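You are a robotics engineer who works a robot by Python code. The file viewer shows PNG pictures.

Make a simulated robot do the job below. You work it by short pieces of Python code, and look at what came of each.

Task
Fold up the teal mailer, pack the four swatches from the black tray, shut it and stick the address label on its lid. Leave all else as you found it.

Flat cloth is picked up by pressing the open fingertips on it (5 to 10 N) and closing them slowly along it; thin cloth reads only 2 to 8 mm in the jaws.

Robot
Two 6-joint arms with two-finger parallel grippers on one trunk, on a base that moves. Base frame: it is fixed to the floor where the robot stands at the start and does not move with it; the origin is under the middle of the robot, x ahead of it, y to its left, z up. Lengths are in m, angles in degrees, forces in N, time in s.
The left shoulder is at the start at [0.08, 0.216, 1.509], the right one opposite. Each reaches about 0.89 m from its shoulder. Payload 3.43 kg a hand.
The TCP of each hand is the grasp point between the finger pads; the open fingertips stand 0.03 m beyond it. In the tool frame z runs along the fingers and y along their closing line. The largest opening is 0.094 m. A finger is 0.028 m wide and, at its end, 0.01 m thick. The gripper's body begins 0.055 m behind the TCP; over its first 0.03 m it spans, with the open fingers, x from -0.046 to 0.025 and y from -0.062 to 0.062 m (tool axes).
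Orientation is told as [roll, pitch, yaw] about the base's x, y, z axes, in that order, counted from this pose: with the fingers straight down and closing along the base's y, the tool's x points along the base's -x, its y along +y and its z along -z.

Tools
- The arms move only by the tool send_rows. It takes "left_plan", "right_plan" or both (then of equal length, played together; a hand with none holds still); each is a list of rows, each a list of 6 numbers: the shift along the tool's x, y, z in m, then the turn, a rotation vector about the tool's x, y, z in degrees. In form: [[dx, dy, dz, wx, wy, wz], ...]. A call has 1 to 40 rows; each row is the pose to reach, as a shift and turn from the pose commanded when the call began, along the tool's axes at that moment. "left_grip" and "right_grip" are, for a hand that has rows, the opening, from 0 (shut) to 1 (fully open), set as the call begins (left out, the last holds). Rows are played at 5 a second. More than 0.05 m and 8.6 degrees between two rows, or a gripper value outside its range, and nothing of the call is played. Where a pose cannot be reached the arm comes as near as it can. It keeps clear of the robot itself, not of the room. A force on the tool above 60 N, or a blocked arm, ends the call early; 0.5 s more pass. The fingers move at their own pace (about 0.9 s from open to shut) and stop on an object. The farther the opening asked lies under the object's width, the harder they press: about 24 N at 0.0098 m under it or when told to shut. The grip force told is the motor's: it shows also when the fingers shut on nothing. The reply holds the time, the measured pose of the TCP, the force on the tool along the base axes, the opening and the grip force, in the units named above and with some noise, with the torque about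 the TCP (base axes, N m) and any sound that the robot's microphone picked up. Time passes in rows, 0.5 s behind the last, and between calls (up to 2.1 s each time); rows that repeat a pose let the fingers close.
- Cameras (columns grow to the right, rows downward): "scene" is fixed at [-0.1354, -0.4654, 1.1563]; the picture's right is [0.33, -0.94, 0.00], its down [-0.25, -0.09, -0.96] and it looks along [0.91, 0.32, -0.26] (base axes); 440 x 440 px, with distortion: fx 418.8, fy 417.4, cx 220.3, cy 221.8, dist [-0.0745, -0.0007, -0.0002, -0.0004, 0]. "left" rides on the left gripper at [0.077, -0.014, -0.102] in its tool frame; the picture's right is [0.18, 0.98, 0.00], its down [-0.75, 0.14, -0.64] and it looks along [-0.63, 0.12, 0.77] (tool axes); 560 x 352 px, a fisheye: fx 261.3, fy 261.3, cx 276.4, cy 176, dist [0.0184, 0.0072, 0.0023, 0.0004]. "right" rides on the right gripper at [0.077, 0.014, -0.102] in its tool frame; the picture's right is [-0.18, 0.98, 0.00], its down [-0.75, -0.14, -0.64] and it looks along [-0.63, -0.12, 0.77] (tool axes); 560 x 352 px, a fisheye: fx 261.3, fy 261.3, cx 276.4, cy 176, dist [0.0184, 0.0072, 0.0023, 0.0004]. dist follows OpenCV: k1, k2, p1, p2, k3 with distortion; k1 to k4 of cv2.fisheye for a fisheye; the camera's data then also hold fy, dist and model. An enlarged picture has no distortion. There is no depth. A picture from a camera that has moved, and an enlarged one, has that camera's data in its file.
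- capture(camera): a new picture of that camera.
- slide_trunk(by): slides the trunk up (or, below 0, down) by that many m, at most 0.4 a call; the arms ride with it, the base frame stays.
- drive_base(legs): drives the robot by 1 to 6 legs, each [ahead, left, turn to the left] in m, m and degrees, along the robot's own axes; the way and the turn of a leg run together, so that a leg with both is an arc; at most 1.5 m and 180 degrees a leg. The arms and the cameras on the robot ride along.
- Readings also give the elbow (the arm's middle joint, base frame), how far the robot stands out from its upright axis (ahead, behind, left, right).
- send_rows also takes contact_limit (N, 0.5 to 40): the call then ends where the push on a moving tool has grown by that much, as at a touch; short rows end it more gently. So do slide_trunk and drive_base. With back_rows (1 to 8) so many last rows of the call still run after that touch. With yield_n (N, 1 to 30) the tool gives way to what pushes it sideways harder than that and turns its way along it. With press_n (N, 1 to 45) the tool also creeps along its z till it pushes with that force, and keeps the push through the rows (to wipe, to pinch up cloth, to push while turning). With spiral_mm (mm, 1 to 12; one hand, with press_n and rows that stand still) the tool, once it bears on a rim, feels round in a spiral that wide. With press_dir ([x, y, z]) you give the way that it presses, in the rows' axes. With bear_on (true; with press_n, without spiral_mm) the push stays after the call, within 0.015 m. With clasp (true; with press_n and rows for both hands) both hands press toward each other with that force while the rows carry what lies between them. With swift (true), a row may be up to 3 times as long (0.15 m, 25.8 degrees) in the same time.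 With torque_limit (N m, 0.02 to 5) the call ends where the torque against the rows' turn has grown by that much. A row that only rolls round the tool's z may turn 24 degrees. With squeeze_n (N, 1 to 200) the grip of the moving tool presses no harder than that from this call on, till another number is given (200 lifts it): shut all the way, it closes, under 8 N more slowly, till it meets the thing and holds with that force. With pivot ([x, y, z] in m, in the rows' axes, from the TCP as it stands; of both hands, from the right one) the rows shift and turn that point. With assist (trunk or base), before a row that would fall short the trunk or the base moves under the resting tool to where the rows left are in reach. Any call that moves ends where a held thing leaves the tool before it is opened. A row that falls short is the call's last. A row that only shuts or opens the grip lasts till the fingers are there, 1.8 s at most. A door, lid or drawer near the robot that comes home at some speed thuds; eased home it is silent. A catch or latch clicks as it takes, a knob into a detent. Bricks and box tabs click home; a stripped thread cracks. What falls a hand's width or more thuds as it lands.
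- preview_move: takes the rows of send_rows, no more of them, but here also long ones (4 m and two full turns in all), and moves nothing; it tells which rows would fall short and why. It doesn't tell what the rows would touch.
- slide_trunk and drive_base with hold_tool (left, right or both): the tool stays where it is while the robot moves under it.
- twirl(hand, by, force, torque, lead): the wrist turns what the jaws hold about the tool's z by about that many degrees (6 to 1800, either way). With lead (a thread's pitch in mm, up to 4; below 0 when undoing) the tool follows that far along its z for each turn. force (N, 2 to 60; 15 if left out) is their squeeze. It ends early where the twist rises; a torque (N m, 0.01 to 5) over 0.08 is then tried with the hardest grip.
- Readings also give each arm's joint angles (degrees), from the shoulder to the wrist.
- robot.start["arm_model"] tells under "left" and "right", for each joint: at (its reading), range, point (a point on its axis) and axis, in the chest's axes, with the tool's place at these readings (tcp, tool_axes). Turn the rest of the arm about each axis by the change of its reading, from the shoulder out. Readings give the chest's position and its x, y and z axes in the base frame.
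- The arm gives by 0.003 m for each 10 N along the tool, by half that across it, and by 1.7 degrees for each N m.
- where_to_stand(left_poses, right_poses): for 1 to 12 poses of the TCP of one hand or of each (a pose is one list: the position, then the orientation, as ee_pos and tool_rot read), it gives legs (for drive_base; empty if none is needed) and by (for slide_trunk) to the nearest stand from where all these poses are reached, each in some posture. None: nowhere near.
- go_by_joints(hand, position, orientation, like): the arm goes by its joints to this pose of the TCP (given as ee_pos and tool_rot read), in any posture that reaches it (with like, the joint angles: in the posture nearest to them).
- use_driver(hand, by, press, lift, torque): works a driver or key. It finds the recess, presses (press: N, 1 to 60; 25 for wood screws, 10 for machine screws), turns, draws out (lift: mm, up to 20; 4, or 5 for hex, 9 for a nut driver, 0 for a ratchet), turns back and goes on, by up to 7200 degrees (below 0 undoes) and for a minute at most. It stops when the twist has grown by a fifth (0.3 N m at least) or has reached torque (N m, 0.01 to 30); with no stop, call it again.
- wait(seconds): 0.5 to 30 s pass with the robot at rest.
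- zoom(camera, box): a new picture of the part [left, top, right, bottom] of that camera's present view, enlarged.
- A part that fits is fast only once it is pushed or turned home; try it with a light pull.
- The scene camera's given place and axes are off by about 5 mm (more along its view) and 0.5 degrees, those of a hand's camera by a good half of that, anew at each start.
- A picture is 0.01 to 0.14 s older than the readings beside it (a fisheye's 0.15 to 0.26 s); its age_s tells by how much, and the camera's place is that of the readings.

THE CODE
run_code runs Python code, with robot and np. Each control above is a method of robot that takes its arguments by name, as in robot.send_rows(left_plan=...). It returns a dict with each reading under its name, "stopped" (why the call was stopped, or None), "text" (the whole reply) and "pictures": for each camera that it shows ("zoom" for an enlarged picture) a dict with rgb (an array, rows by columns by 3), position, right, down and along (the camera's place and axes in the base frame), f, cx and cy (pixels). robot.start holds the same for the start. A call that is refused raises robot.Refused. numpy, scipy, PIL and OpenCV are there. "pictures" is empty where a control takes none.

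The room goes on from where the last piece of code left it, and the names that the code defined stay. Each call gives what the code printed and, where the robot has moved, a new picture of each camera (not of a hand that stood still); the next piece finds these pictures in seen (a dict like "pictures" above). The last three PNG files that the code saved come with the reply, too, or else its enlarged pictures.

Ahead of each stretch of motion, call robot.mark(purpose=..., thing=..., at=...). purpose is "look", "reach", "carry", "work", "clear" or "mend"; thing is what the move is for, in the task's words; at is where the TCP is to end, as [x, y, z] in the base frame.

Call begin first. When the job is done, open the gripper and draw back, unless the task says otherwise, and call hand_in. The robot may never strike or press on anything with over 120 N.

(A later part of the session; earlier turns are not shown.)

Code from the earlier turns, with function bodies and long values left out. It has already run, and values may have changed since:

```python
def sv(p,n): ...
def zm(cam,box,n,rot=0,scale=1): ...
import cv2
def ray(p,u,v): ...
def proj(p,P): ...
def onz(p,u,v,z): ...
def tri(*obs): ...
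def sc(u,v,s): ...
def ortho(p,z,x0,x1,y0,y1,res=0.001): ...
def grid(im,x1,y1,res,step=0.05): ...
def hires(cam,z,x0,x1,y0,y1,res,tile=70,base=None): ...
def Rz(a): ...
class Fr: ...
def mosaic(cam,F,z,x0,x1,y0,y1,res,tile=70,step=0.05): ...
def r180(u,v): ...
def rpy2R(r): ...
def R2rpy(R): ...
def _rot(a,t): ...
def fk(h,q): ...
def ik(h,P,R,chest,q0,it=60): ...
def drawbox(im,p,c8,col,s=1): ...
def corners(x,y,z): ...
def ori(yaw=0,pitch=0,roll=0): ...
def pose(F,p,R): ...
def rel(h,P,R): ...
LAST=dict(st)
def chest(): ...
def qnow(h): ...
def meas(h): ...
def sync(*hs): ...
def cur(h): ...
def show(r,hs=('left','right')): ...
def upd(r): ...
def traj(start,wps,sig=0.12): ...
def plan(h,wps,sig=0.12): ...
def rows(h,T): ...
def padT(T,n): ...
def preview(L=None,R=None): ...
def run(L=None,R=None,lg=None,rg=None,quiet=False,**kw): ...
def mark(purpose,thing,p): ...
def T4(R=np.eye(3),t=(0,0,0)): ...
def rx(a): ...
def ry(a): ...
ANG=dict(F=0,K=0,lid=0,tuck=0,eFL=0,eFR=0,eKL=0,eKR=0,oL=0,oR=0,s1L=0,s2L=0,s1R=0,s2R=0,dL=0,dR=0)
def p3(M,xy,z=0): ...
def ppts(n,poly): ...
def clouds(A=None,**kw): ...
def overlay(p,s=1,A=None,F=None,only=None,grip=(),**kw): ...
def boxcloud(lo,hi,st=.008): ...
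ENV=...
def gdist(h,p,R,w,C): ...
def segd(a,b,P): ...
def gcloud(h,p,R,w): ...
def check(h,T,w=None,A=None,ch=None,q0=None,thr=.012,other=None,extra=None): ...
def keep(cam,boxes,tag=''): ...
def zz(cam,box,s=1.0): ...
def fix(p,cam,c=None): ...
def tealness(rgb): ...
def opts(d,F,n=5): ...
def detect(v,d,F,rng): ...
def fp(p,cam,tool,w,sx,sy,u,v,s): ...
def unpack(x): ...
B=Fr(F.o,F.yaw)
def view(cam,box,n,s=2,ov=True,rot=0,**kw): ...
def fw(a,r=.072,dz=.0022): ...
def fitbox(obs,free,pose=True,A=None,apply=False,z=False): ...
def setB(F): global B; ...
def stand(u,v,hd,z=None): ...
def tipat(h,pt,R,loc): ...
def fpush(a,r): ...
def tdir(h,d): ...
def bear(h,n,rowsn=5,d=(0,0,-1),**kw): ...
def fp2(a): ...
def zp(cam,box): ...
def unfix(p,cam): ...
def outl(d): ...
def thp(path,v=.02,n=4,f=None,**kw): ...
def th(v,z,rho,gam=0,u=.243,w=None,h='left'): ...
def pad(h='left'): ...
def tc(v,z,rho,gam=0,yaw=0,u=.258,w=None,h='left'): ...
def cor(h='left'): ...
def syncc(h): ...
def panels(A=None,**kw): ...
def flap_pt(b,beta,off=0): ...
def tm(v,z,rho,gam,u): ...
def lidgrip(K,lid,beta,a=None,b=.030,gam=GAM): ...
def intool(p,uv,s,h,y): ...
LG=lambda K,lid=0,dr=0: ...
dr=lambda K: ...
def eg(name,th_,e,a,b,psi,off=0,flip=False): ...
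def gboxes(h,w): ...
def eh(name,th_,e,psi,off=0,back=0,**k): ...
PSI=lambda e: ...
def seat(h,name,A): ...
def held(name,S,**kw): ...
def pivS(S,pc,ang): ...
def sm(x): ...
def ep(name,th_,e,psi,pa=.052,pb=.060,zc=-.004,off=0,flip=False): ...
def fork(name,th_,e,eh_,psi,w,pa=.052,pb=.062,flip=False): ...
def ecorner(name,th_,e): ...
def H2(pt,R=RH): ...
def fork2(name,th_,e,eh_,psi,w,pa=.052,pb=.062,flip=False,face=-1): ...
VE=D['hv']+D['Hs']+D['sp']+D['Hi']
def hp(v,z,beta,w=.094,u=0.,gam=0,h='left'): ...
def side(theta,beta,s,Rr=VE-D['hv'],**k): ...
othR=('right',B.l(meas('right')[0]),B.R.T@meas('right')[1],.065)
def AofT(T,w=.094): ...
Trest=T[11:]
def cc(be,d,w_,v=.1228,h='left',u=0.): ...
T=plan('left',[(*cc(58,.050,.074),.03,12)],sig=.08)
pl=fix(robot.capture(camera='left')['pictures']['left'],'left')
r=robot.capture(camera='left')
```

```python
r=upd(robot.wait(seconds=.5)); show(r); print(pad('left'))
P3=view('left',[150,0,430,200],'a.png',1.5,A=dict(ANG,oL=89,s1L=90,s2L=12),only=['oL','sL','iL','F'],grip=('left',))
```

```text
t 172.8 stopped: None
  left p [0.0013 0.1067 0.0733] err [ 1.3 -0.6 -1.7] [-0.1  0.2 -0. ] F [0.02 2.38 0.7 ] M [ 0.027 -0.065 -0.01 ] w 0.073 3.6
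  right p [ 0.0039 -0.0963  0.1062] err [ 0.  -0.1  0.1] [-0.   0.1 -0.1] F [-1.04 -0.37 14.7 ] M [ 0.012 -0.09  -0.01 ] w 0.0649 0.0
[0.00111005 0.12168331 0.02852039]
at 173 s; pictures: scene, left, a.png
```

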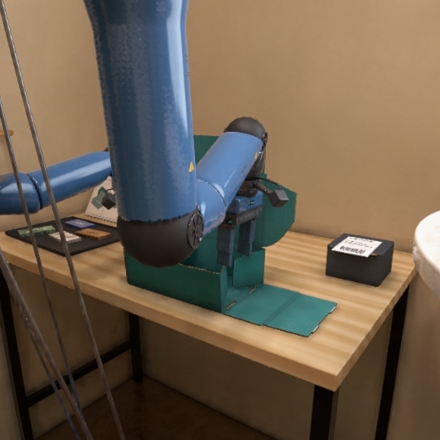

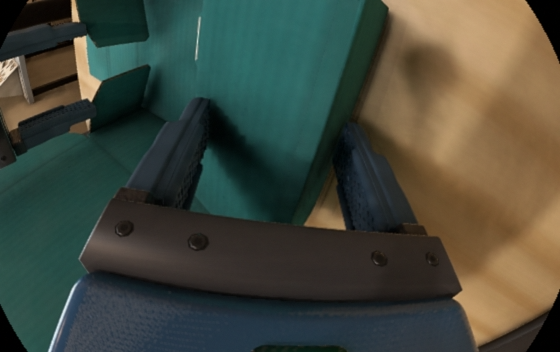

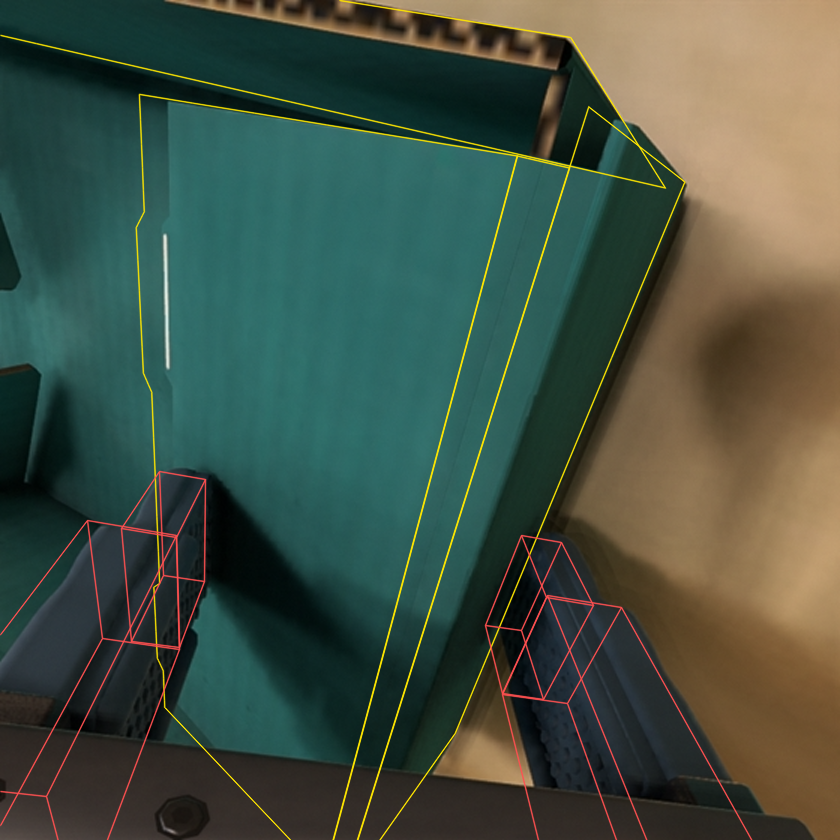

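```python
def rollpose(ph,r_,be,vO=.1212,h='left',u=0.):
    f=np.radians(ph); I=np.array([.1146,.080])+r_*np.array([-np.sin(f),np.cos(f)])+.0005*np.array([np.cos(f),np.sin(f)])
    b=np.radians(be); w_=(vO-I[0])/np.sin(b); return hp(vO,I[1]-w_*np.cos(b),be,w_,u=u,h=h),w_
phs=np.linspace(103,174,200); rs=np.interp(phs,[103,130,174],[.0575,.061,.065]); bs=np.interp(phs,[103,174],[58,88.5])
ws=np.array([rollpose(a,b,c)[1] for a,b,c in zip(phs,rs,bs)]); print(ws[[0,50,100,150,-1]],rollpose(103,.0575,58)[0][0],cur('left')[0])
wt=np.arange(ws[0]-.0012,ws[-1],-.0024); ii=[int(np.argmin(abs(ws-x))) for x in wt]
TR=[rollpose(phs[i],rs[i],bs[i])[0] for i in ii]; print(len(TR))
for i in range(0,len(TR),6):
    k_=ii[i]; check('left',[TR[i]],w=ws[k_],A=dict(ANG,oL=90,s1L=90,s2L=phs[k_]-90),other=othR,thr=.008)
r=run(L=TR[:10],squeeze_n=5); show(r,('right',)); print(pad('left'),wt[9])
P3=view('left',[150,0,430,200],'a.png',1.5,A=dict(ANG,oL=89,s1L=90,s2L=phs[ii[9]]-90),only=['oL','sL','iL','F'],grip=('left',))
```

```text
[0.07398018 0.06388909 0.04987058 0.03272955 0.01389637] [0.         0.1057282  0.07339218] [-0.          0.1073198   0.07504846]
25
left 1 rows; ik err 0.0000 qmin [ -6.  -5. 106.  31. -96.  11.] qmax [ -6.  -5. 106.  31. -96.  11.] maxstep 0
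   near: oL/tip+1 1@0, iL/tip-1 2@0, eFL/tip+1 4@0, eKL/tip+1 5@0
left 1 rows; ik err 0.0001 qmin [-11.  -4. 106.  21. -97.  16.] qmax [-11.  -4. 106.  21. -97.  16.] maxstep 0
   near: oL/tip+1 1@0, iL/tip-1 1@0, eFL/tip+1 4@0, eKL/tip+1 5@0
left 1 rows; ik err 0.0000 qmin [-15.  -3. 105.  13. -98.  18.] qmax [-15.  -3. 105.  13. -98.  18.] maxstep 0
   near: oL/tip+1 1@0, iL/tip-1 1@0, eFL/tip+1 4@0, eKL/tip+1 5@0, oL/fin+1 7@0
left 1 rows; ik err 0.0000 qmin [-18.  -2. 104.   7. -99.  20.] qmax [-18.  -2. 104.   7. -99.  20.] maxstep 0
   near: oL/tip+1 1@0, iL/tip-1 1@0, oL/fin+1 4@0, eFL/tip+1 4@0, eKL/tip+1 5@0, iL/fin-1 6@0, eFL/fin+1 7@0
left 1 rows; ik err 0.0001 qmin [ -20.   -1.  103.    2. -101.   22.] qmax [ -20.   -1.  103.    2. -101.   22.] maxstep 0
   near: iL/tip-1 1@0, oL/tip+1 1@0, oL/fin+1 1@0, sL/fin+1 3@0, iL/fin-1 3@0, eFL/tip+1 4@0, eFL/fin+1 5@0, eKL/tip+1 5@0, eKL/fin+1 6@0, sL/fin-1 6@0
t 174.6 stopped: stopped in row 8 (left hand): the held thing left the tool; the commanded pose is now the measured one
  left p [-0.0005  0.1056  0.0596] err [-0.5 -0.1  3.5] [-5.6 -0.   0.2] F [ 0.7   1.31 -0.8 ] M [ 0.058 -0.027 -0.02 ] w 0.0631 3.0
  >> left joints allow a turn about the tool's z of: [180.0, -150.0]
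  >> stopped in row 8 (left hand): the held thing left the tool; the commanded pose is now the measured one
t 174.6 stopped: stopped in row 8 (left hand): the held thing left the tool; the commanded pose is now the measured one
  right p [ 0.004  -0.0964  0.1062] err [ 0.  -0.2  0.1] [-0.   0.1  0. ] F [-1.53  1.16 14.4 ] M [ 0.003 -0.092  0.05 ] w 0.0648 0.1
  >> left joints allow a turn about the tool's z of: [180.0, -150.0]
  >> stopped in row 8 (left hand): the held thing left the tool; the commanded pose is now the measured one
[-0.00058582  0.12302277  0.0197174 ] 0.051180184068181145
at 175 s; pictures: scene, left, a.png
```

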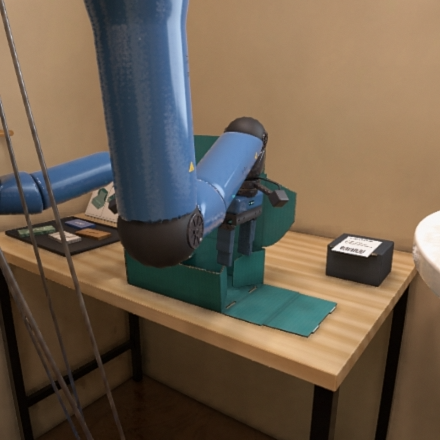

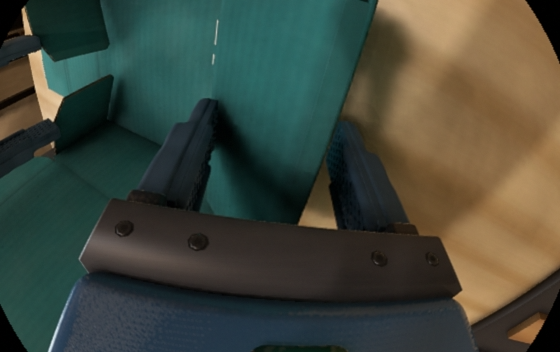

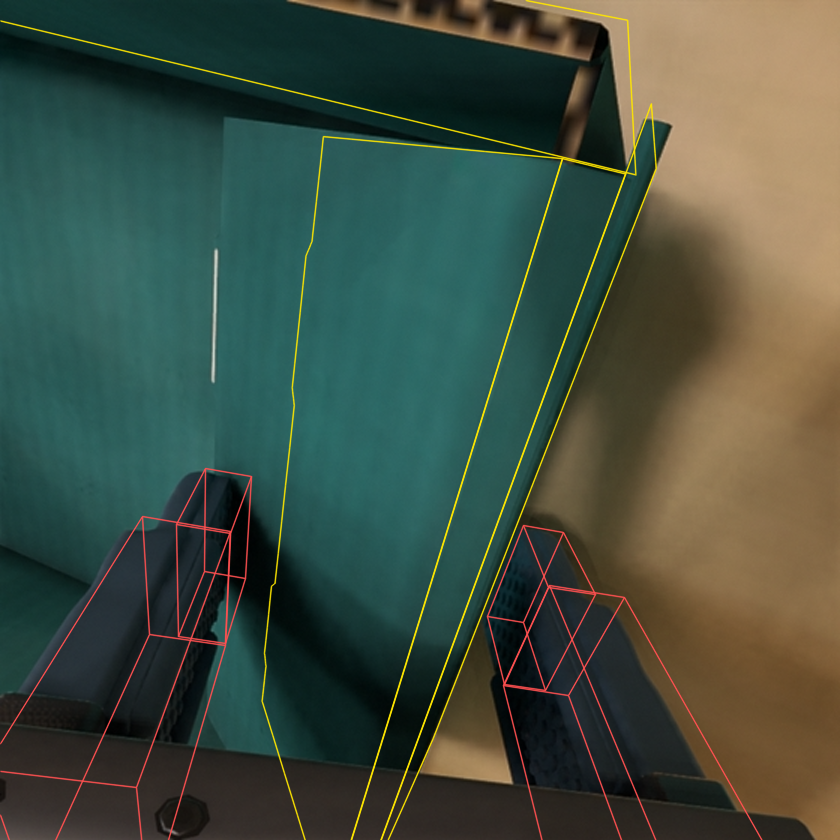

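```python
sync('left'); p0,Rl=cur('left'); w0=LAST['left_gripper_width']; I0=p0+Rl@[0,-w0/2,.03]; be0=np.degrees(np.arcsin(-Rl[2,2])); 
ph0=np.degrees(np.arctan2(.1146-I0[1],I0[2]-.080)); print(I0,be0,ph0,np.hypot(.1146-I0[1],I0[2]-.08))
phs=np.linspace(ph0,173,200); r0=np.hypot(.1146-I0[1],I0[2]-.08); rs=np.interp(phs,[ph0,173],[r0,.063]); bs=np.interp(phs,[ph0,ph0+22,173],[be0,82,88.5])
vO=np.interp(bs,[be0,82,88.5],[.1222,.1218,.1232])
PW=[rollpose(a,b,c,d) for a,b,c,d in zip(phs,rs,bs,vO)]; ws=np.array([x[1] for x in PW])
wt=np.arange(ws[0]-.002,ws[-1],-.0022); ii=[int(np.argmin(abs(ws-x))) for x in wt]; TR=[PW[i][0] for i in ii]; print(len(TR),ws[0],ws[-1],np.round(bs[ii]))
r=run(L=TR,lg=.11,squeeze_n=5.5); show(r,('right',)); print(pad('left'),wt[-1])
P3=view('left',[150,0,430,200],'a.png',1.5,A=dict(ANG,oL=90,s1L=90,s2L=83),only=['oL','sL','iL','F'],grip=('left',))
```

```text
[-0.0003883   0.06489631  0.04427112] 67.09999999999998 125.70999654802934 0.06121282183201971
20 0.06252327966180318 0.016779791725884778 [69. 70. 72. 73. 75. 76. 78. 79. 81. 82. 83. 83. 84. 85. 85. 86. 86. 87. 87. 88.]
t 178.8 stopped: None
  left p [0.0003 0.1096 0.0514] err [ 0.3 -5.2  3.9] [-0.9 -0.1 -0.3] F [-0.08 -4.97  4.  ] M [-0.395 -0.028  0.03 ] w 0.0277 7.0
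  >> left joints allow a turn about the tool's z of: [190.0, -150.0]
t 178.8 stopped: None
  right p [ 0.0029 -0.0973  0.1075] err [-1.  -1.1  1.4] [0.3 0.  0. ] F [-1.32  2.76 14.  ] M [ 0.068 -0.065  0.05 ] w 0.0648 0.0
  >> left joints allow a turn about the tool's z of: [190.0, -150.0]
[0.00045467 0.12187868 0.02076758] 0.01872327966180317
at 179 s; pictures: scene, left, a.png
```

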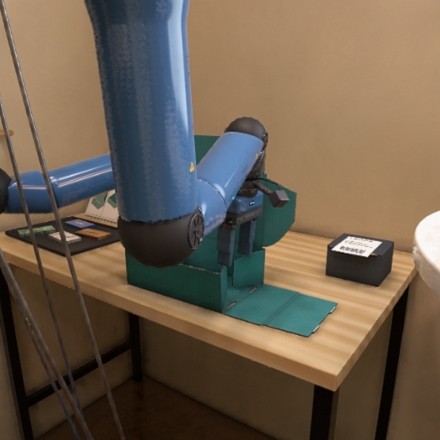

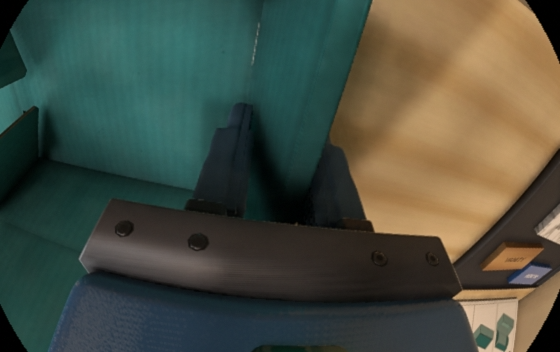

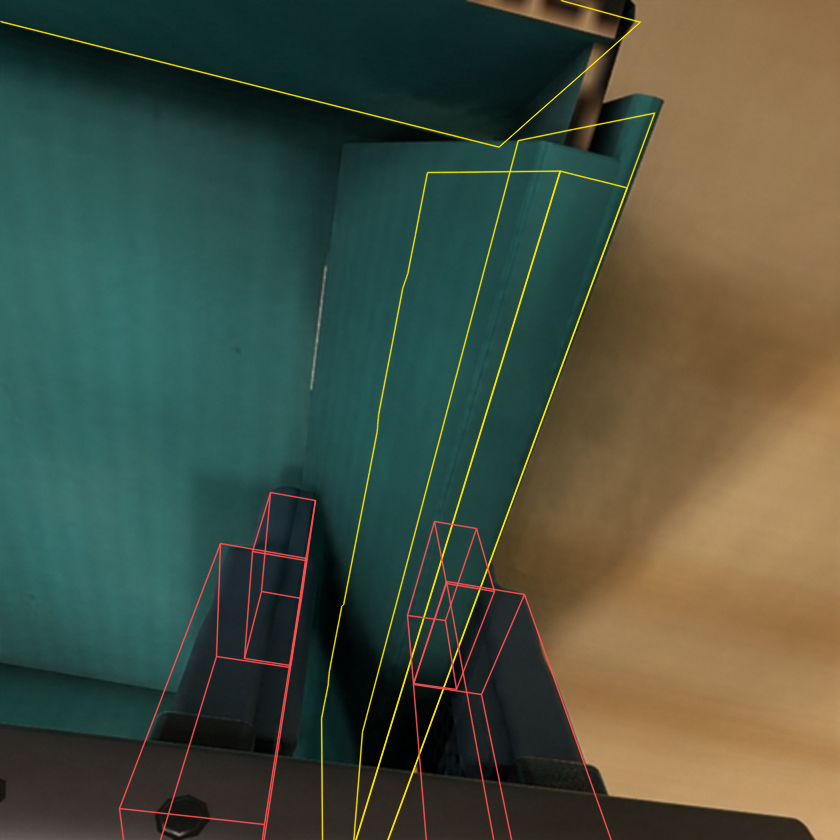

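```python
syncc('left'); print(cur('left')[0])
g=(np.array([0.0003,.1172,.0505]),ori(0,0,0))
T=plan('left',[(*g,.012,10)],sig=.08); T+=[g]*2; print(len(T))
r=run(L=T,lg=0,squeeze_n=200); show(r,('right',)); print(pad('left'))
P3=view('left',[150,0,430,200],'a.png',2,A=dict(ANG,oL=90,s1L=90,s2L=90),only=['oL','sL','iL','F'])
P2=view('scene',[95,225,185,315],'c.png',1.5,A=dict(ANG,oL=90,s1L=90,s2L=90),only=['oL','F'])
```

```text
[0.00034885 0.11028209 0.05026904]
7
t 180.8 stopped: None
  left p [0.0012 0.1156 0.0534] err [ 0.9 -1.6  2.9] [-1.3 -0.1  0.3] F [-1.84 -8.2   9.7 ] M [-0.599 -0.038 -0.21 ] w 0.0159 20.5
  >> left joints allow a turn about the tool's z of: [190.0, -150.0]
t 180.8 stopped: None
  right p [ 0.0027 -0.0977  0.1076] err [-1.2 -1.4  1.5] [ 0.1  0.1 -0.1] F [-0.23  2.52 13.9 ] M [ 0.041 -0.041  0.01 ] w 0.0647 0.1
  >> left joints allow a turn about the tool's z of: [190.0, -150.0]
[0.00120737 0.1228252  0.02325723]
at 181 s; pictures: scene, left, a.png, c.png
```

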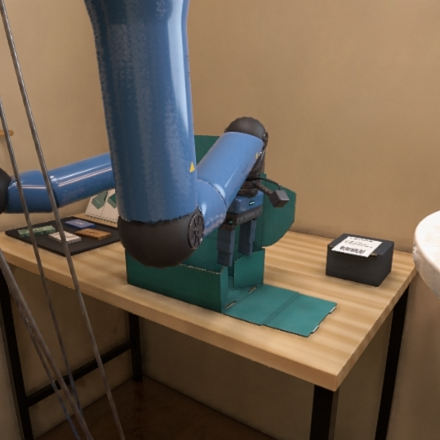

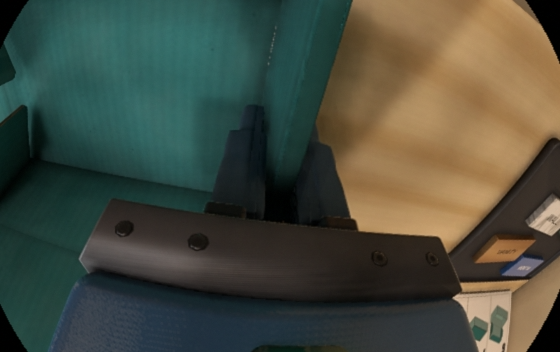

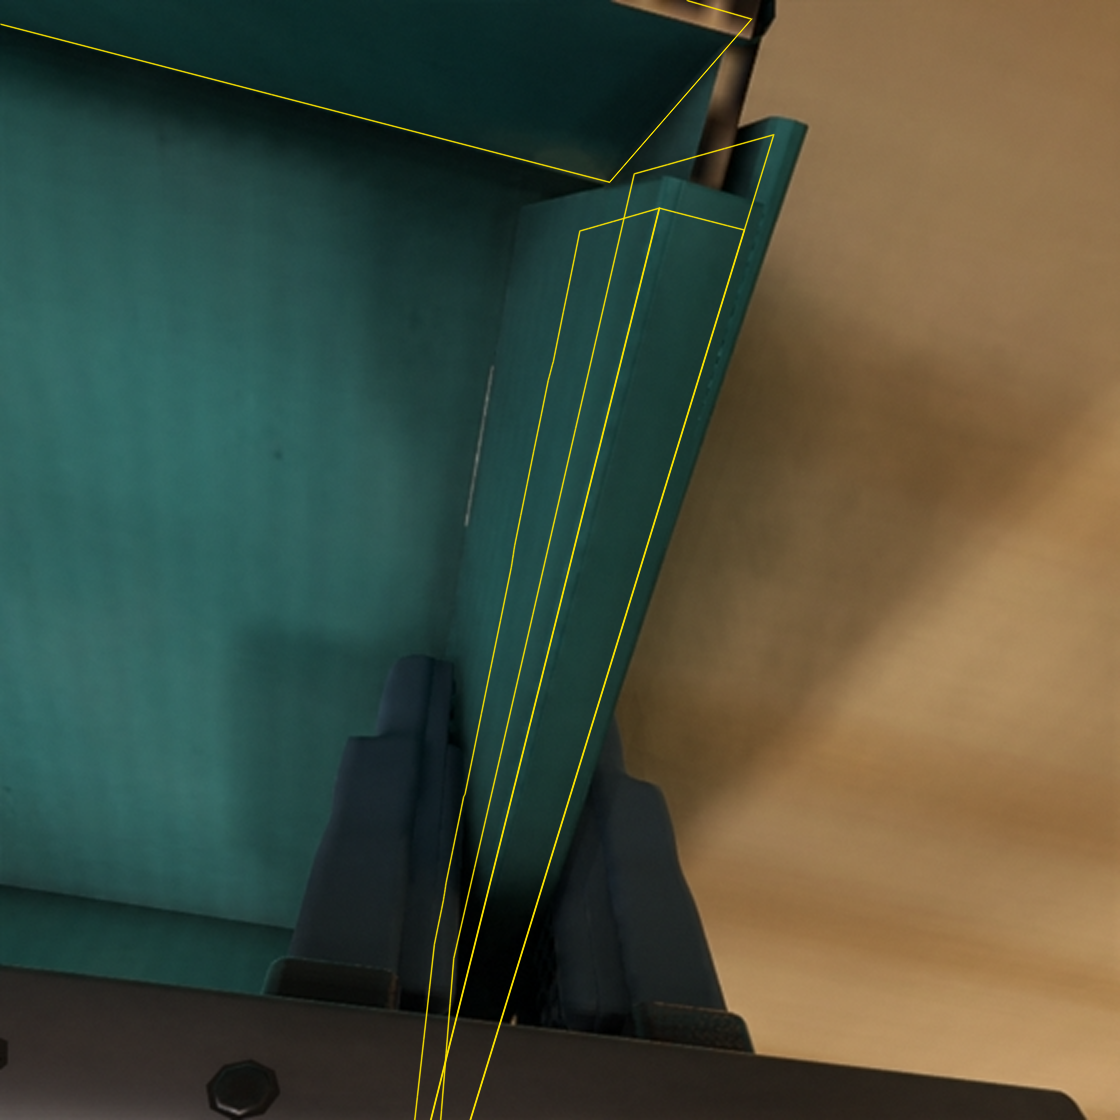

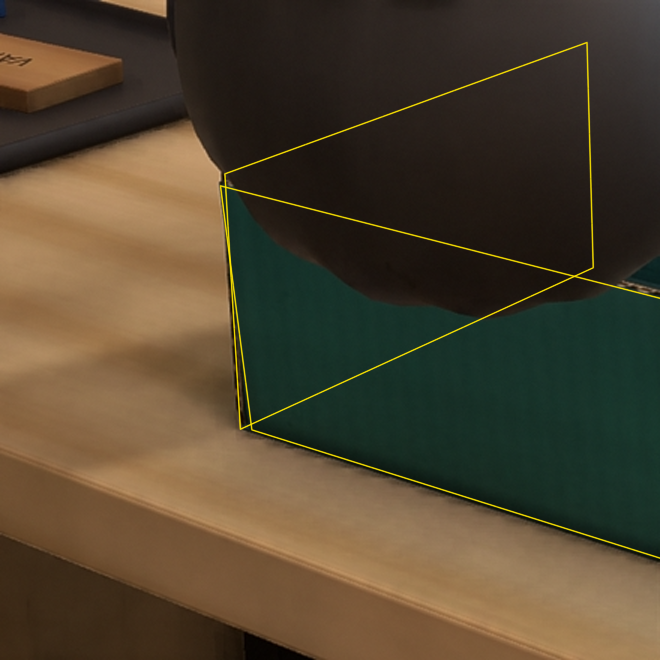

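```python
p0,Rl=cur('left')
T=[(p0+np.array([0,-.0005,.004])*x,ori(0,0,3.5*x)) for x in (.35,.7,1,1)]
r=run(L=T); show(r,('right',)); print(pad('left'))
P3=view('left',[150,0,430,200],'a.png',2,A=dict(ANG,oL=90,s1L=90,s2L=90),only=['oL','sL','iL','F'])
```

```text
t 181.8 stopped: None
  left p [0.0011 0.117  0.0553] err [0.8 0.3 0.8] [-0.9 -0.1  0.1] F [ 0.91 -4.    1.  ] M [-0.635 -0.181 -0.03 ] w 0.0147 18.2
  >> left joints allow a turn about the tool's z of: [190.0, -140.0]
t 181.8 stopped: None
  right p [ 0.0028 -0.0976  0.1076] err [-1.1 -1.3  1.5] [-0.   0.2 -0.1] F [-2.26  0.77 15.4 ] M [-0.012 -0.075  0.04 ] w 0.0647 0.1
  >> left joints allow a turn about the tool's z of: [190.0, -140.0]
[0.00117697 0.12569191 0.02569417]
at 182 s; pictures: scene, left, a.png
```

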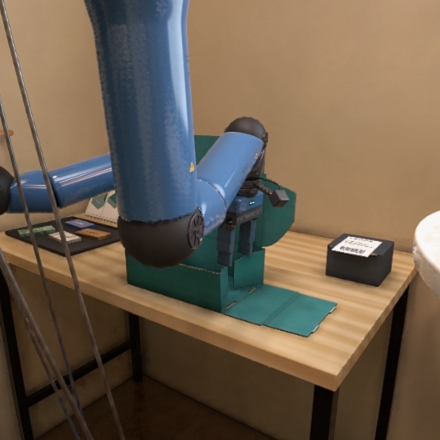

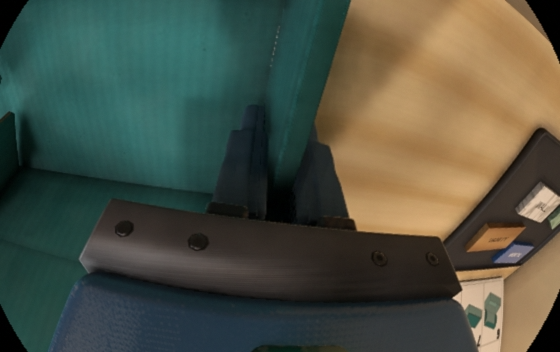

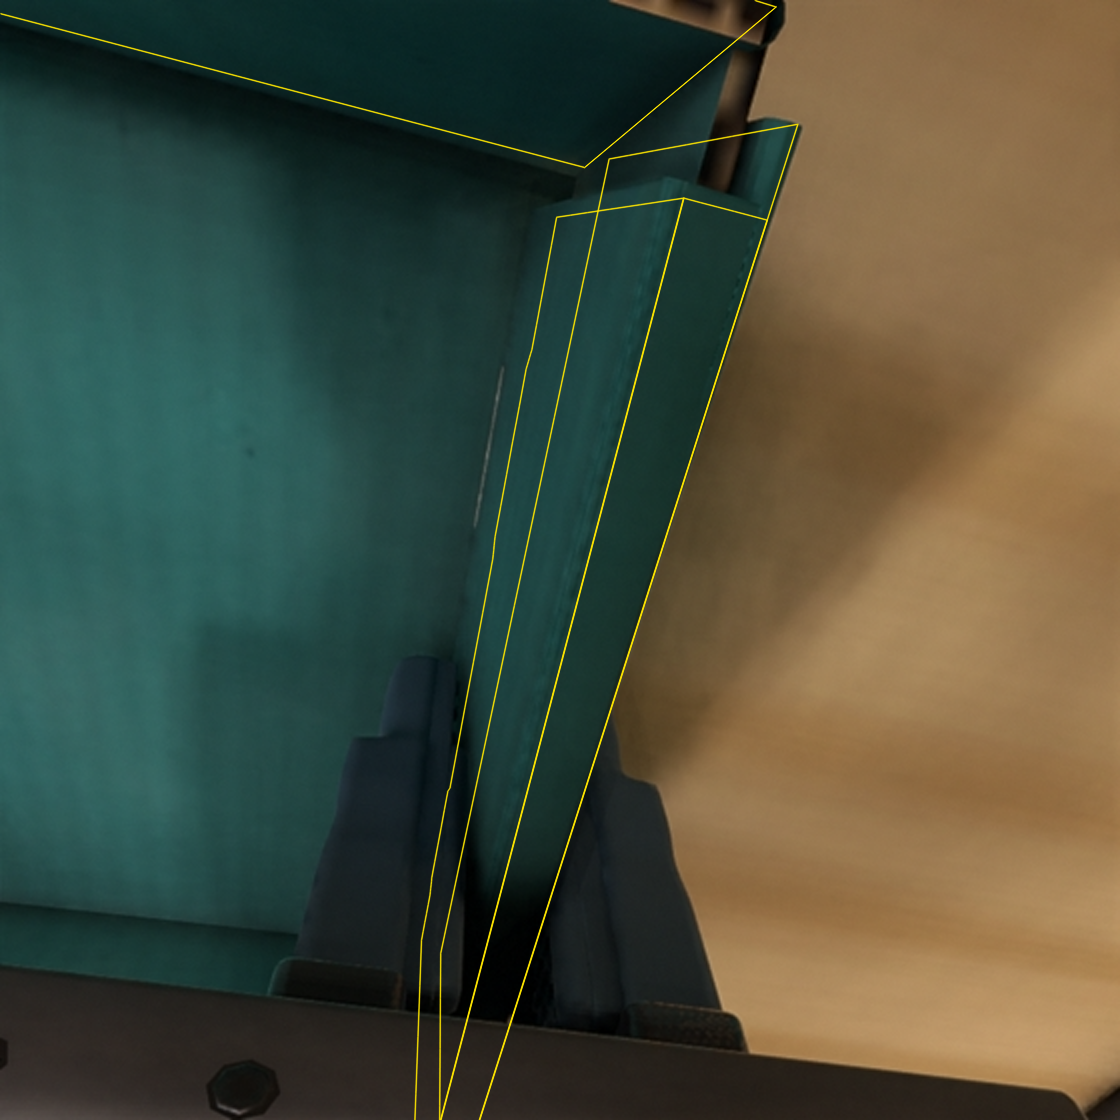

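```python
print(r['text'])
P3=view('left',[240,0,330,90],'a.png',2,ov=False)
im=overlay(P3,2,A=dict(ANG,oL=90,s1L=90,s2L=90),only=['iL','base'])
for u0_,u1_ in ((-.057,-.026),):
    P=B.w(np.array([[u0_,.1115,.003],[u1_,.1115,.003],[u1_,.1155,.003],[u0_,.1155,.003]])); uv=(proj(P3,P)+.5)*2-.5; cv2.polylines(im,[np.round(uv*8).astype(np.int32)],True,(255,0,0),1,cv2.LINE_AA,3)
sv(np.clip(im.astype(float)*1.6,0,255).astype(np.uint8),'b.png')
P2=view('scene',[110,260,170,310],'c.png',2,A=dict(ANG,oL=90,s1L=90,s2L=90),only=['oL','F'])
```

```text
time_s: 181.8
left_ee_pos: [0.6492, -0.0261, 0.8553]
left_tool_rot: [2.6, -0.1, -14.1]
left_force: [-0.1, -4.1, 1.0]
left_wrist_torque: [-0.66, -0.02, -0.03]
left_gripper_width: 0.0147
left_grasp_force: 18.2
left_joint angles: [-22.3, -0.6, 0.0, 103.3, -2.5, -103.6, 23.0]
left_elbow: [0.395, 0.1578, 1.0235]
right_ee_pos: [0.5982, -0.2345, 0.9076]
right_tool_rot: [-0.1, -5.0, 75.9]
right_force: [-2.0, 1.3, 15.4]
right_still pressing with: 15
right_wrist_torque: [-0.03, -0.07, 0.04]
right_gripper_width: 0.0647
right_grasp_force: 0.1
right_joint angles: [-12.8, -0.9, 0.0, 112.9, 5.2, -110.8, -76.5]
right_elbow: [0.2839, -0.2381, 1.0249]
left joints allow a turn about the tool's z of: [190.0, -140.0]
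trunk travel left (down, up): [-0.72, 0.12]
robot x, y, heading: [0.2347, -0.0079, -15.6]
stands out: [0.459, 0.411, 0.329, 0.334]
chest position: [0.2332, -0.0069, 1.3877]
chest axes: [[0.9644, -0.2644, 0.0013], [0.2644, 0.9644, 0.0002], [-0.0013, 0.0002, 1.0]]
at 182 s; pictures: a.png, b.png, c.png
```

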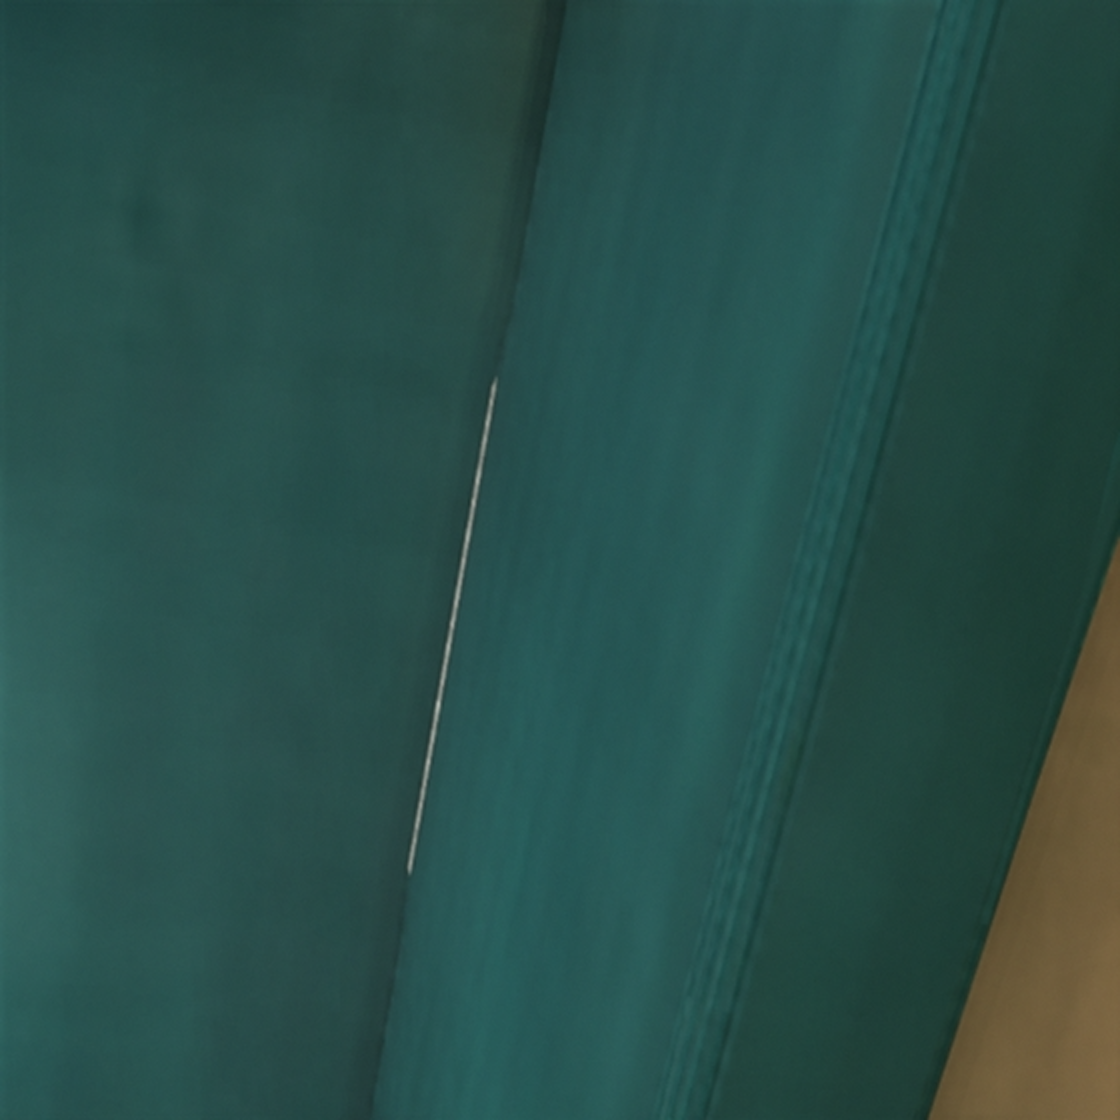

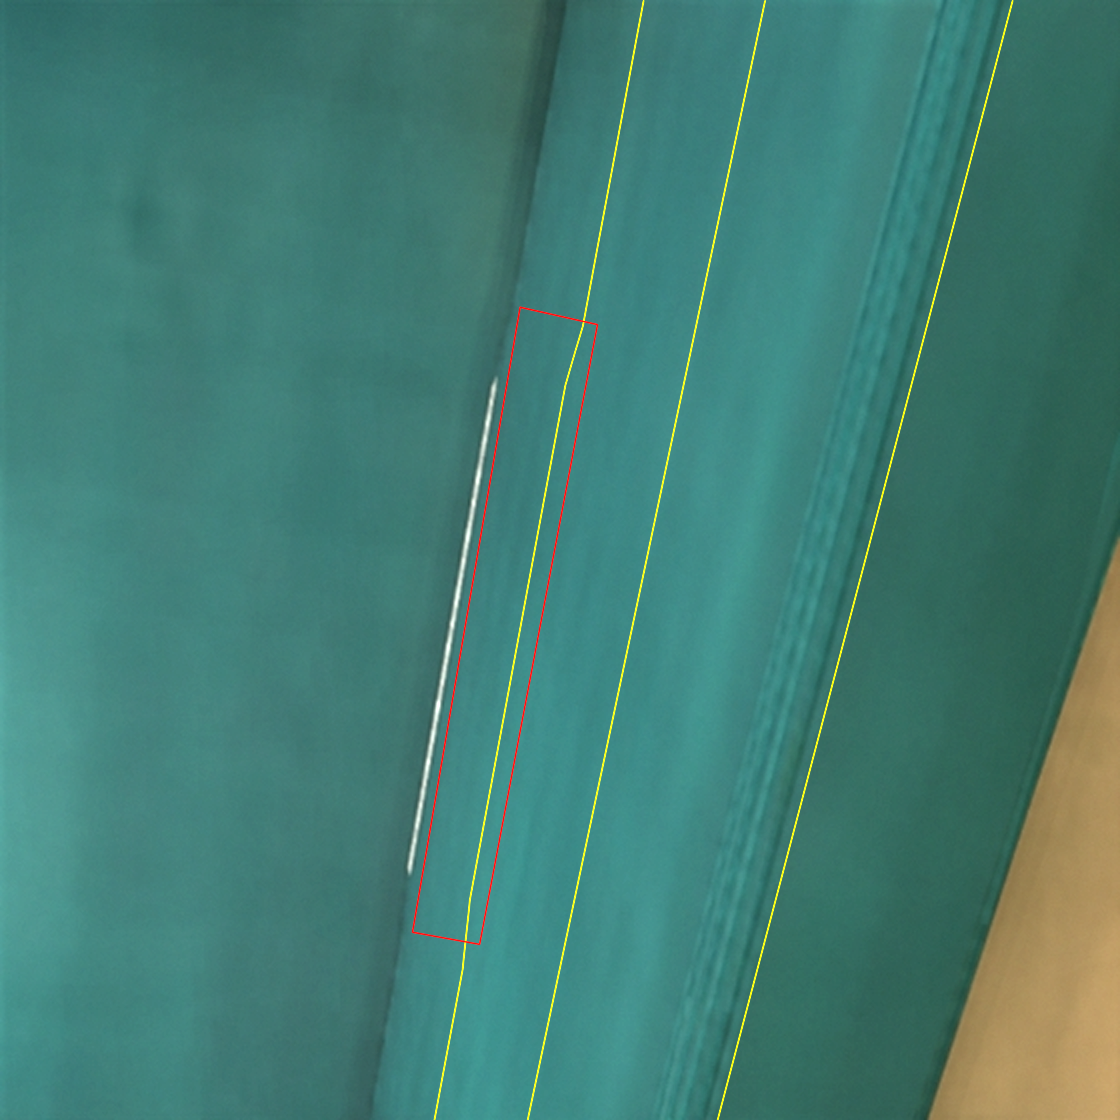

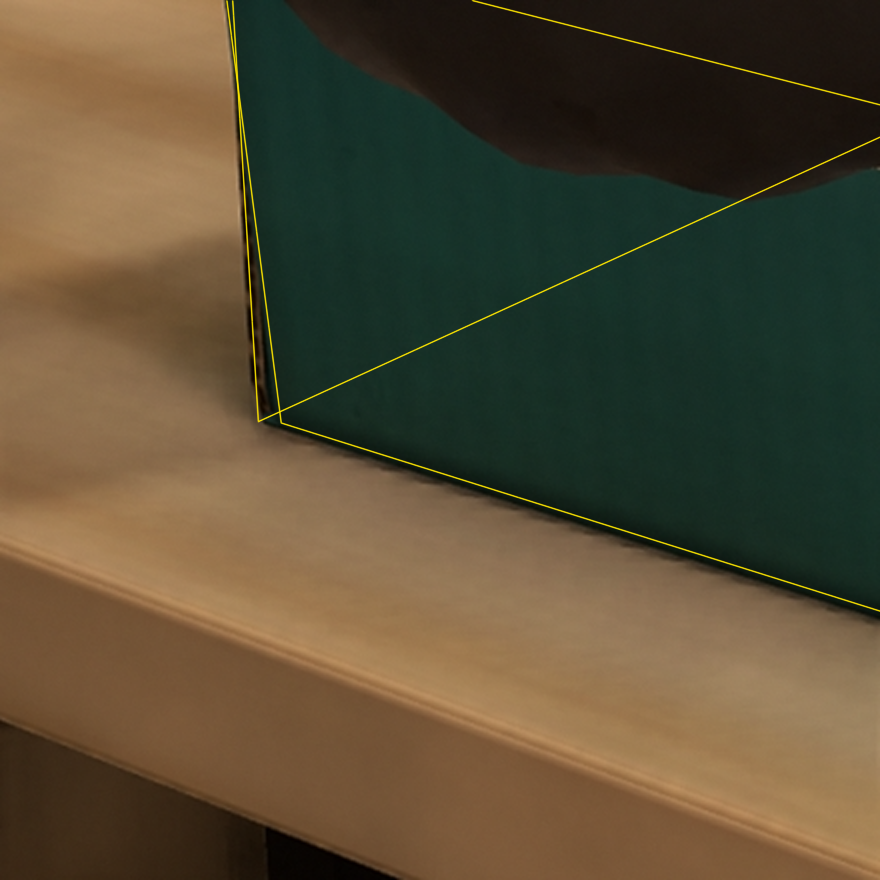

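```python
p0,Rl=cur('left'); pv=np.array([0,.122,.080])
T=[(pv+rx(a)@(p0-pv)+[0,0,-.0003*a/3.5],rx(a)@Rl) for a in (1.2,2.4,3.5,3.5)]
r=run(L=T); show(r,('right',)); print(pad('left'))
P3=view('left',[220,0,350,130],'a.png',1.5,ov=False)
```

```text
t 182.7 stopped: None
  left p [0.0001 0.1167 0.0545] err [-0.2 -1.5  0.6] [-1.6 -0.1  0.2] F [ 0.57 -4.7   0.8 ] M [-0.923 -0.223 -0.2  ] w 0.0158 19.8
  >> left joints allow a turn about the tool's z of: [190.0, -140.0]
t 182.7 stopped: None
  right p [ 0.0029 -0.0975  0.1076] err [-1.  -1.3  1.5] [-0.   0.2 -0.1] F [-1.17  1.35 14.5 ] M [-0.014 -0.066  0.01 ] w 0.0648 0.0
  >> left joints allow a turn about the tool's z of: [190.0, -140.0]
[0.00008772 0.12740707 0.02540647]
at 183 s; pictures: scene, a.png
```

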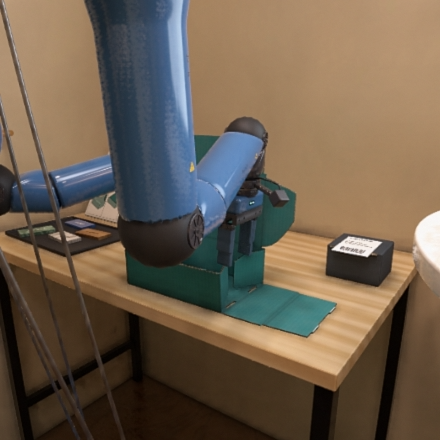

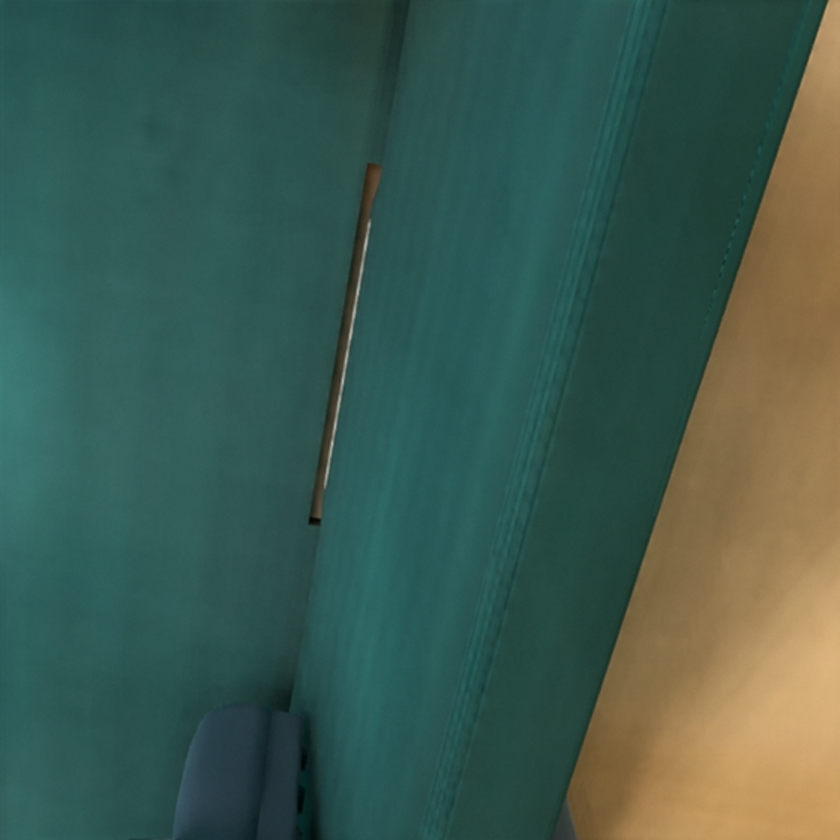

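```python
p0,Rl=cur('left')
T=[(p0+np.array([0,0,-z]),Rl) for z in (.002,.004,.006,.008,.008)]
r=run(L=T); show(r,('right',)); print(pad('left'))
P3=view('left',[220,0,350,130],'a.png',1.5,ov=False)
```

```text
t 183.8 stopped: None
  left p [0.0017 0.1182 0.054 ] err [ 1.4 -0.1  8.1] [-1.6 -0.1  0.2] F [-2.8  -3.18 19.7 ] M [-0.897 -0.041 -0.24 ] w 0.0158 19.9
  >> left joints allow a turn about the tool's z of: [190.0, -140.0]
t 183.8 stopped: None
  right p [ 0.0027 -0.0975  0.1075] err [-1.2 -1.2  1.4] [ 0.  -0.2 -0. ] F [ 2.49  1.15 15.9 ] M [-0.017 -0.097 -0.02 ] w 0.0648 0.1
  >> left joints allow a turn about the tool's z of: [190.0, -140.0]
[0.00168449 0.12884245 0.02490647]
at 184 s; pictures: scene, a.png
```

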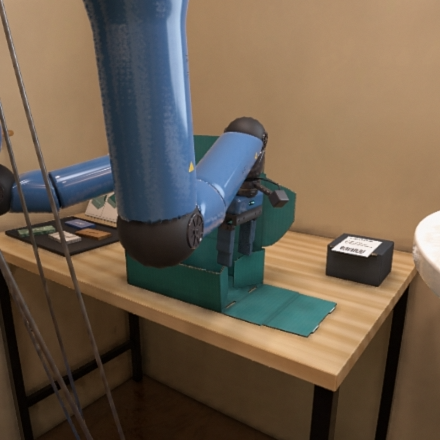

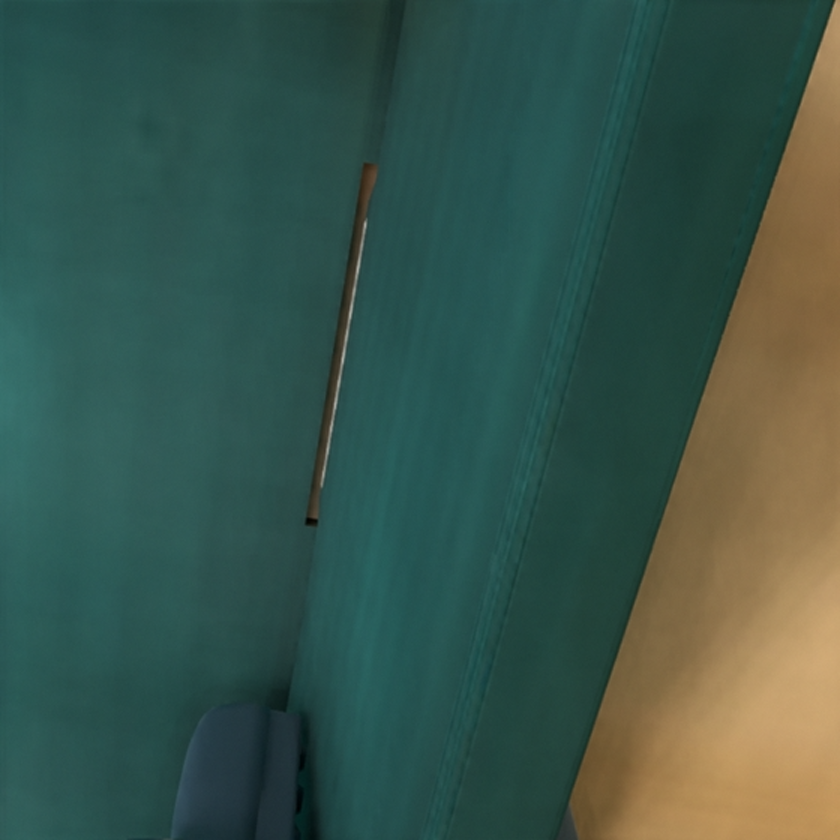

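```python
p0,Rl=cur('left')
T=[(p0+np.array([0,0,-z]),Rl) for z in (0,.001,.002,.003,.003)]
r=run(L=T,squeeze_n=9); show(r,('right',)); print(pad('left'))
P3=view('left',[220,0,350,130],'a.png',1.5,ov=False)
```

```text
t 185.0 stopped: None
  left p [0.0013 0.1179 0.0474] err [ 1.  -0.4  4.5] [-1.  -0.1  0.4] F [ 0.34 -1.77 12.3 ] M [-0.609  0.001 -0.1  ] w 0.0172 10.0
  >> left joints allow a turn about the tool's z of: [190.0, -140.0]
  >> heard: click, click
t 185.0 stopped: None
  right p [ 0.0027 -0.0974  0.1075] err [-1.3 -1.1  1.4] [ 0.  -0.1 -0. ] F [ 0.8   0.51 15.6 ] M [-0.089 -0.095 -0.02 ] w 0.0648 0.0
  >> left joints allow a turn about the tool's z of: [190.0, -140.0]
  >> heard: click, click
[0.00130122 0.12955098 0.01849316]
at 185 s; pictures: scene, left, a.png
```

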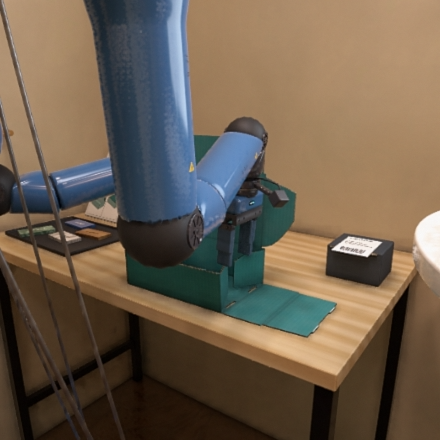

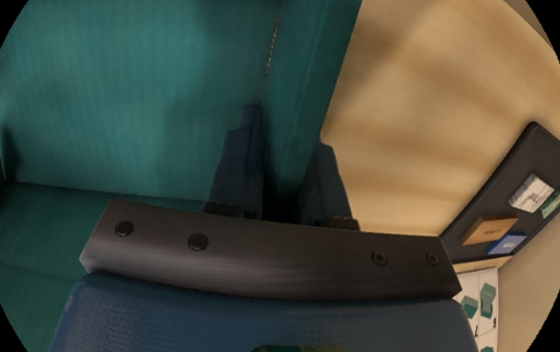

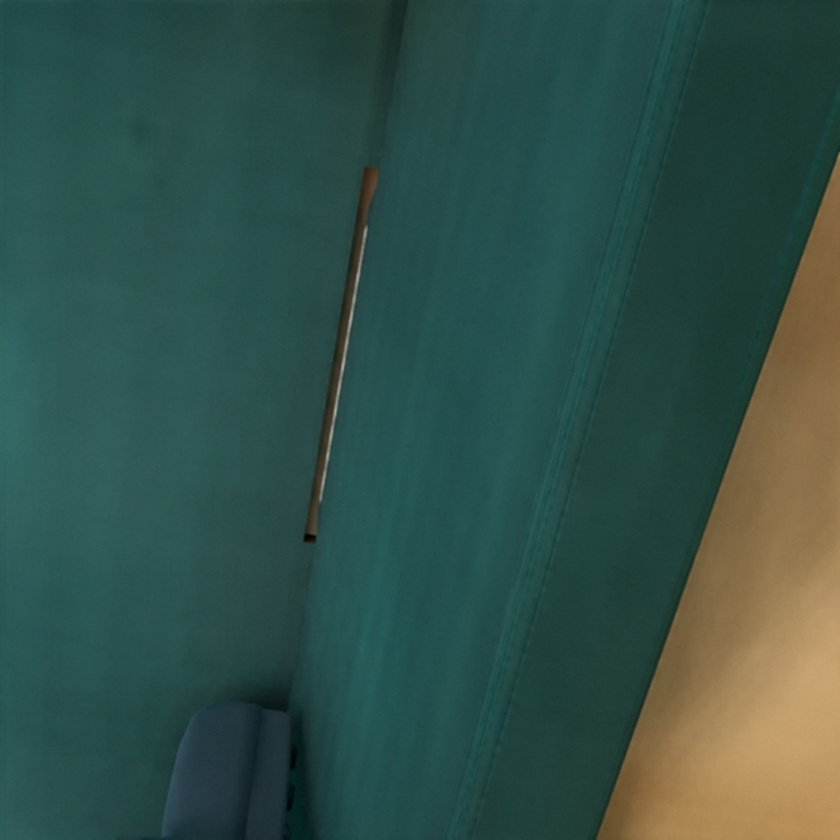

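```python
ANG.update(oL=90,s1L=90,s2L=90,eFL=90,eKL=90)
B0=Fr(B.o.copy(),B.yaw)
def sideR(theta,beta,s,**k): return side(theta,beta,s,h='right',**k)
def testshift(dv):
    setB(Fr(B0.w([0,dv,0]),B0.yaw)); A=dict(ANG,eFR=90,eKR=90)
    T=[tc(VE+.004,.001,2.4,0,3,u=.0135,h='right')]+[sideR(a,b,c_,gam=d) for a,b,c_,d in ((9,59,.009,20),(15,50,.01,18),(23,42,.013,14),(33,35,.018,11),(43,29,.028,9),(52,25,.036,8),(60,21,.044,6),(70,13,.052,4),(80,4,.062,2))]+[hp(.123,.072,-5,h='right'),hp(.1232,.058,-4,h='right'),hp(.124,.044,8,h='right'),hp(.124,.037,23,h='right'),hp(.124,.028,51,h='right')]
    th_=[0,9,15,23,33,43,52,60,70,80,90,90,90,90,90]
    q,_=ik('right',B.w(T[0][0]),B.R@T[0][1],chest(),np.array([0,-5,104,0,-99,0.]))
    print('shift',dv); check('right',T,w=.094,A=lambda i:dict(A,oR=th_[i],s1R=0 if i<13 else 40*(i-12)),q0=q,thr=.0)
    for n in ('white','disp'):
        d=[];qq=q
        for p,R in T:
            qq,_=ik('right',B.w(p),B.R@R,chest(),qq); pts=B.l(chest().w(fk('right',qq)[2])); d.append(min(segd(pts[3],pts[4],ENV[n])-.05,segd(pts[4],p-R[:,2]*.06,ENV[n])-.05,segd(pts[1],pts[3],ENV[n])-.065))
        print('   ',n,(np.array(d)*1000).round())
for dv in (0,.05,.08,.10): testshift(dv)
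setB(B0)
```

```text
shift 0
right 15 rows; ik err 0.0212 qmin [ -58.   -9.   22.    1. -115.  -23.] qmax [ 37.  50. 107.  86. -69.  53.] maxstep 90.0
   near: white/wrist -8@7, white/fore -7@3, iR/tip+1 -5@12
    white [409.  25.  -0. -13. -11. -11. -10. -10.  -9.  -3.  33.  41.  27.  46. 134.]
    disp [443. 147. 149. 148. 152. 152. 152. 148. 141. 130. 114. 112. 112. 116. 131.]
shift 0.05
right 15 rows; ik err 0.0501 qmin [ -60.  -13.   22.    1. -112.  -20.] qmax [ 30.  51. 110.  88. -70.  56.] maxstep 88.0
   near: iR/tip+1 -5@12, white/wrist 25@5, white/fore 30@4
    white [413.  74.  46.  28.  25.  27.  33.  37.  41.  47.  73.  78.  73.  96. 183.]
    disp [464. 145. 146. 146. 149. 150. 150. 148. 142. 131. 113. 111. 114. 123. 152.]
shift 0.08
right 15 rows; ik err 0.0720 qmin [ -62.  -14.   22.    1. -107.  -19.] qmax [ 25.  52. 112.  90. -71.  57.] maxstep 90.0
   near: iR/tip+1 -5@12, tray/tip+1 -2@0
    white [416. 104.  75.  56.  52.  54.  61.  67.  70.  77.  99. 104. 102. 126. 206.]
    disp [475. 145. 145. 145. 149. 151. 153. 152. 147. 133. 112. 111. 115. 127. 167.]
shift 0.1
right 15 rows; ik err 0.0868 qmin [ -62.  -15.   22.    1. -104.  -19.] qmax [ 21.  53. 112.  91. -71.  58.] maxstep 90.0
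   near: iR/tip+1 -5@12, tray/tip-1 -1@0, tray/tip+1 -1@0
    white [417. 123.  95.  75.  70.  73.  81.  87.  90.  97. 118. 122. 121. 146. 212.]
    disp [482. 147. 147. 146. 150. 153. 157. 157. 150. 134. 112. 111. 115. 131. 178.]
at 185 s; pictures: none, as the robot has not moved
```

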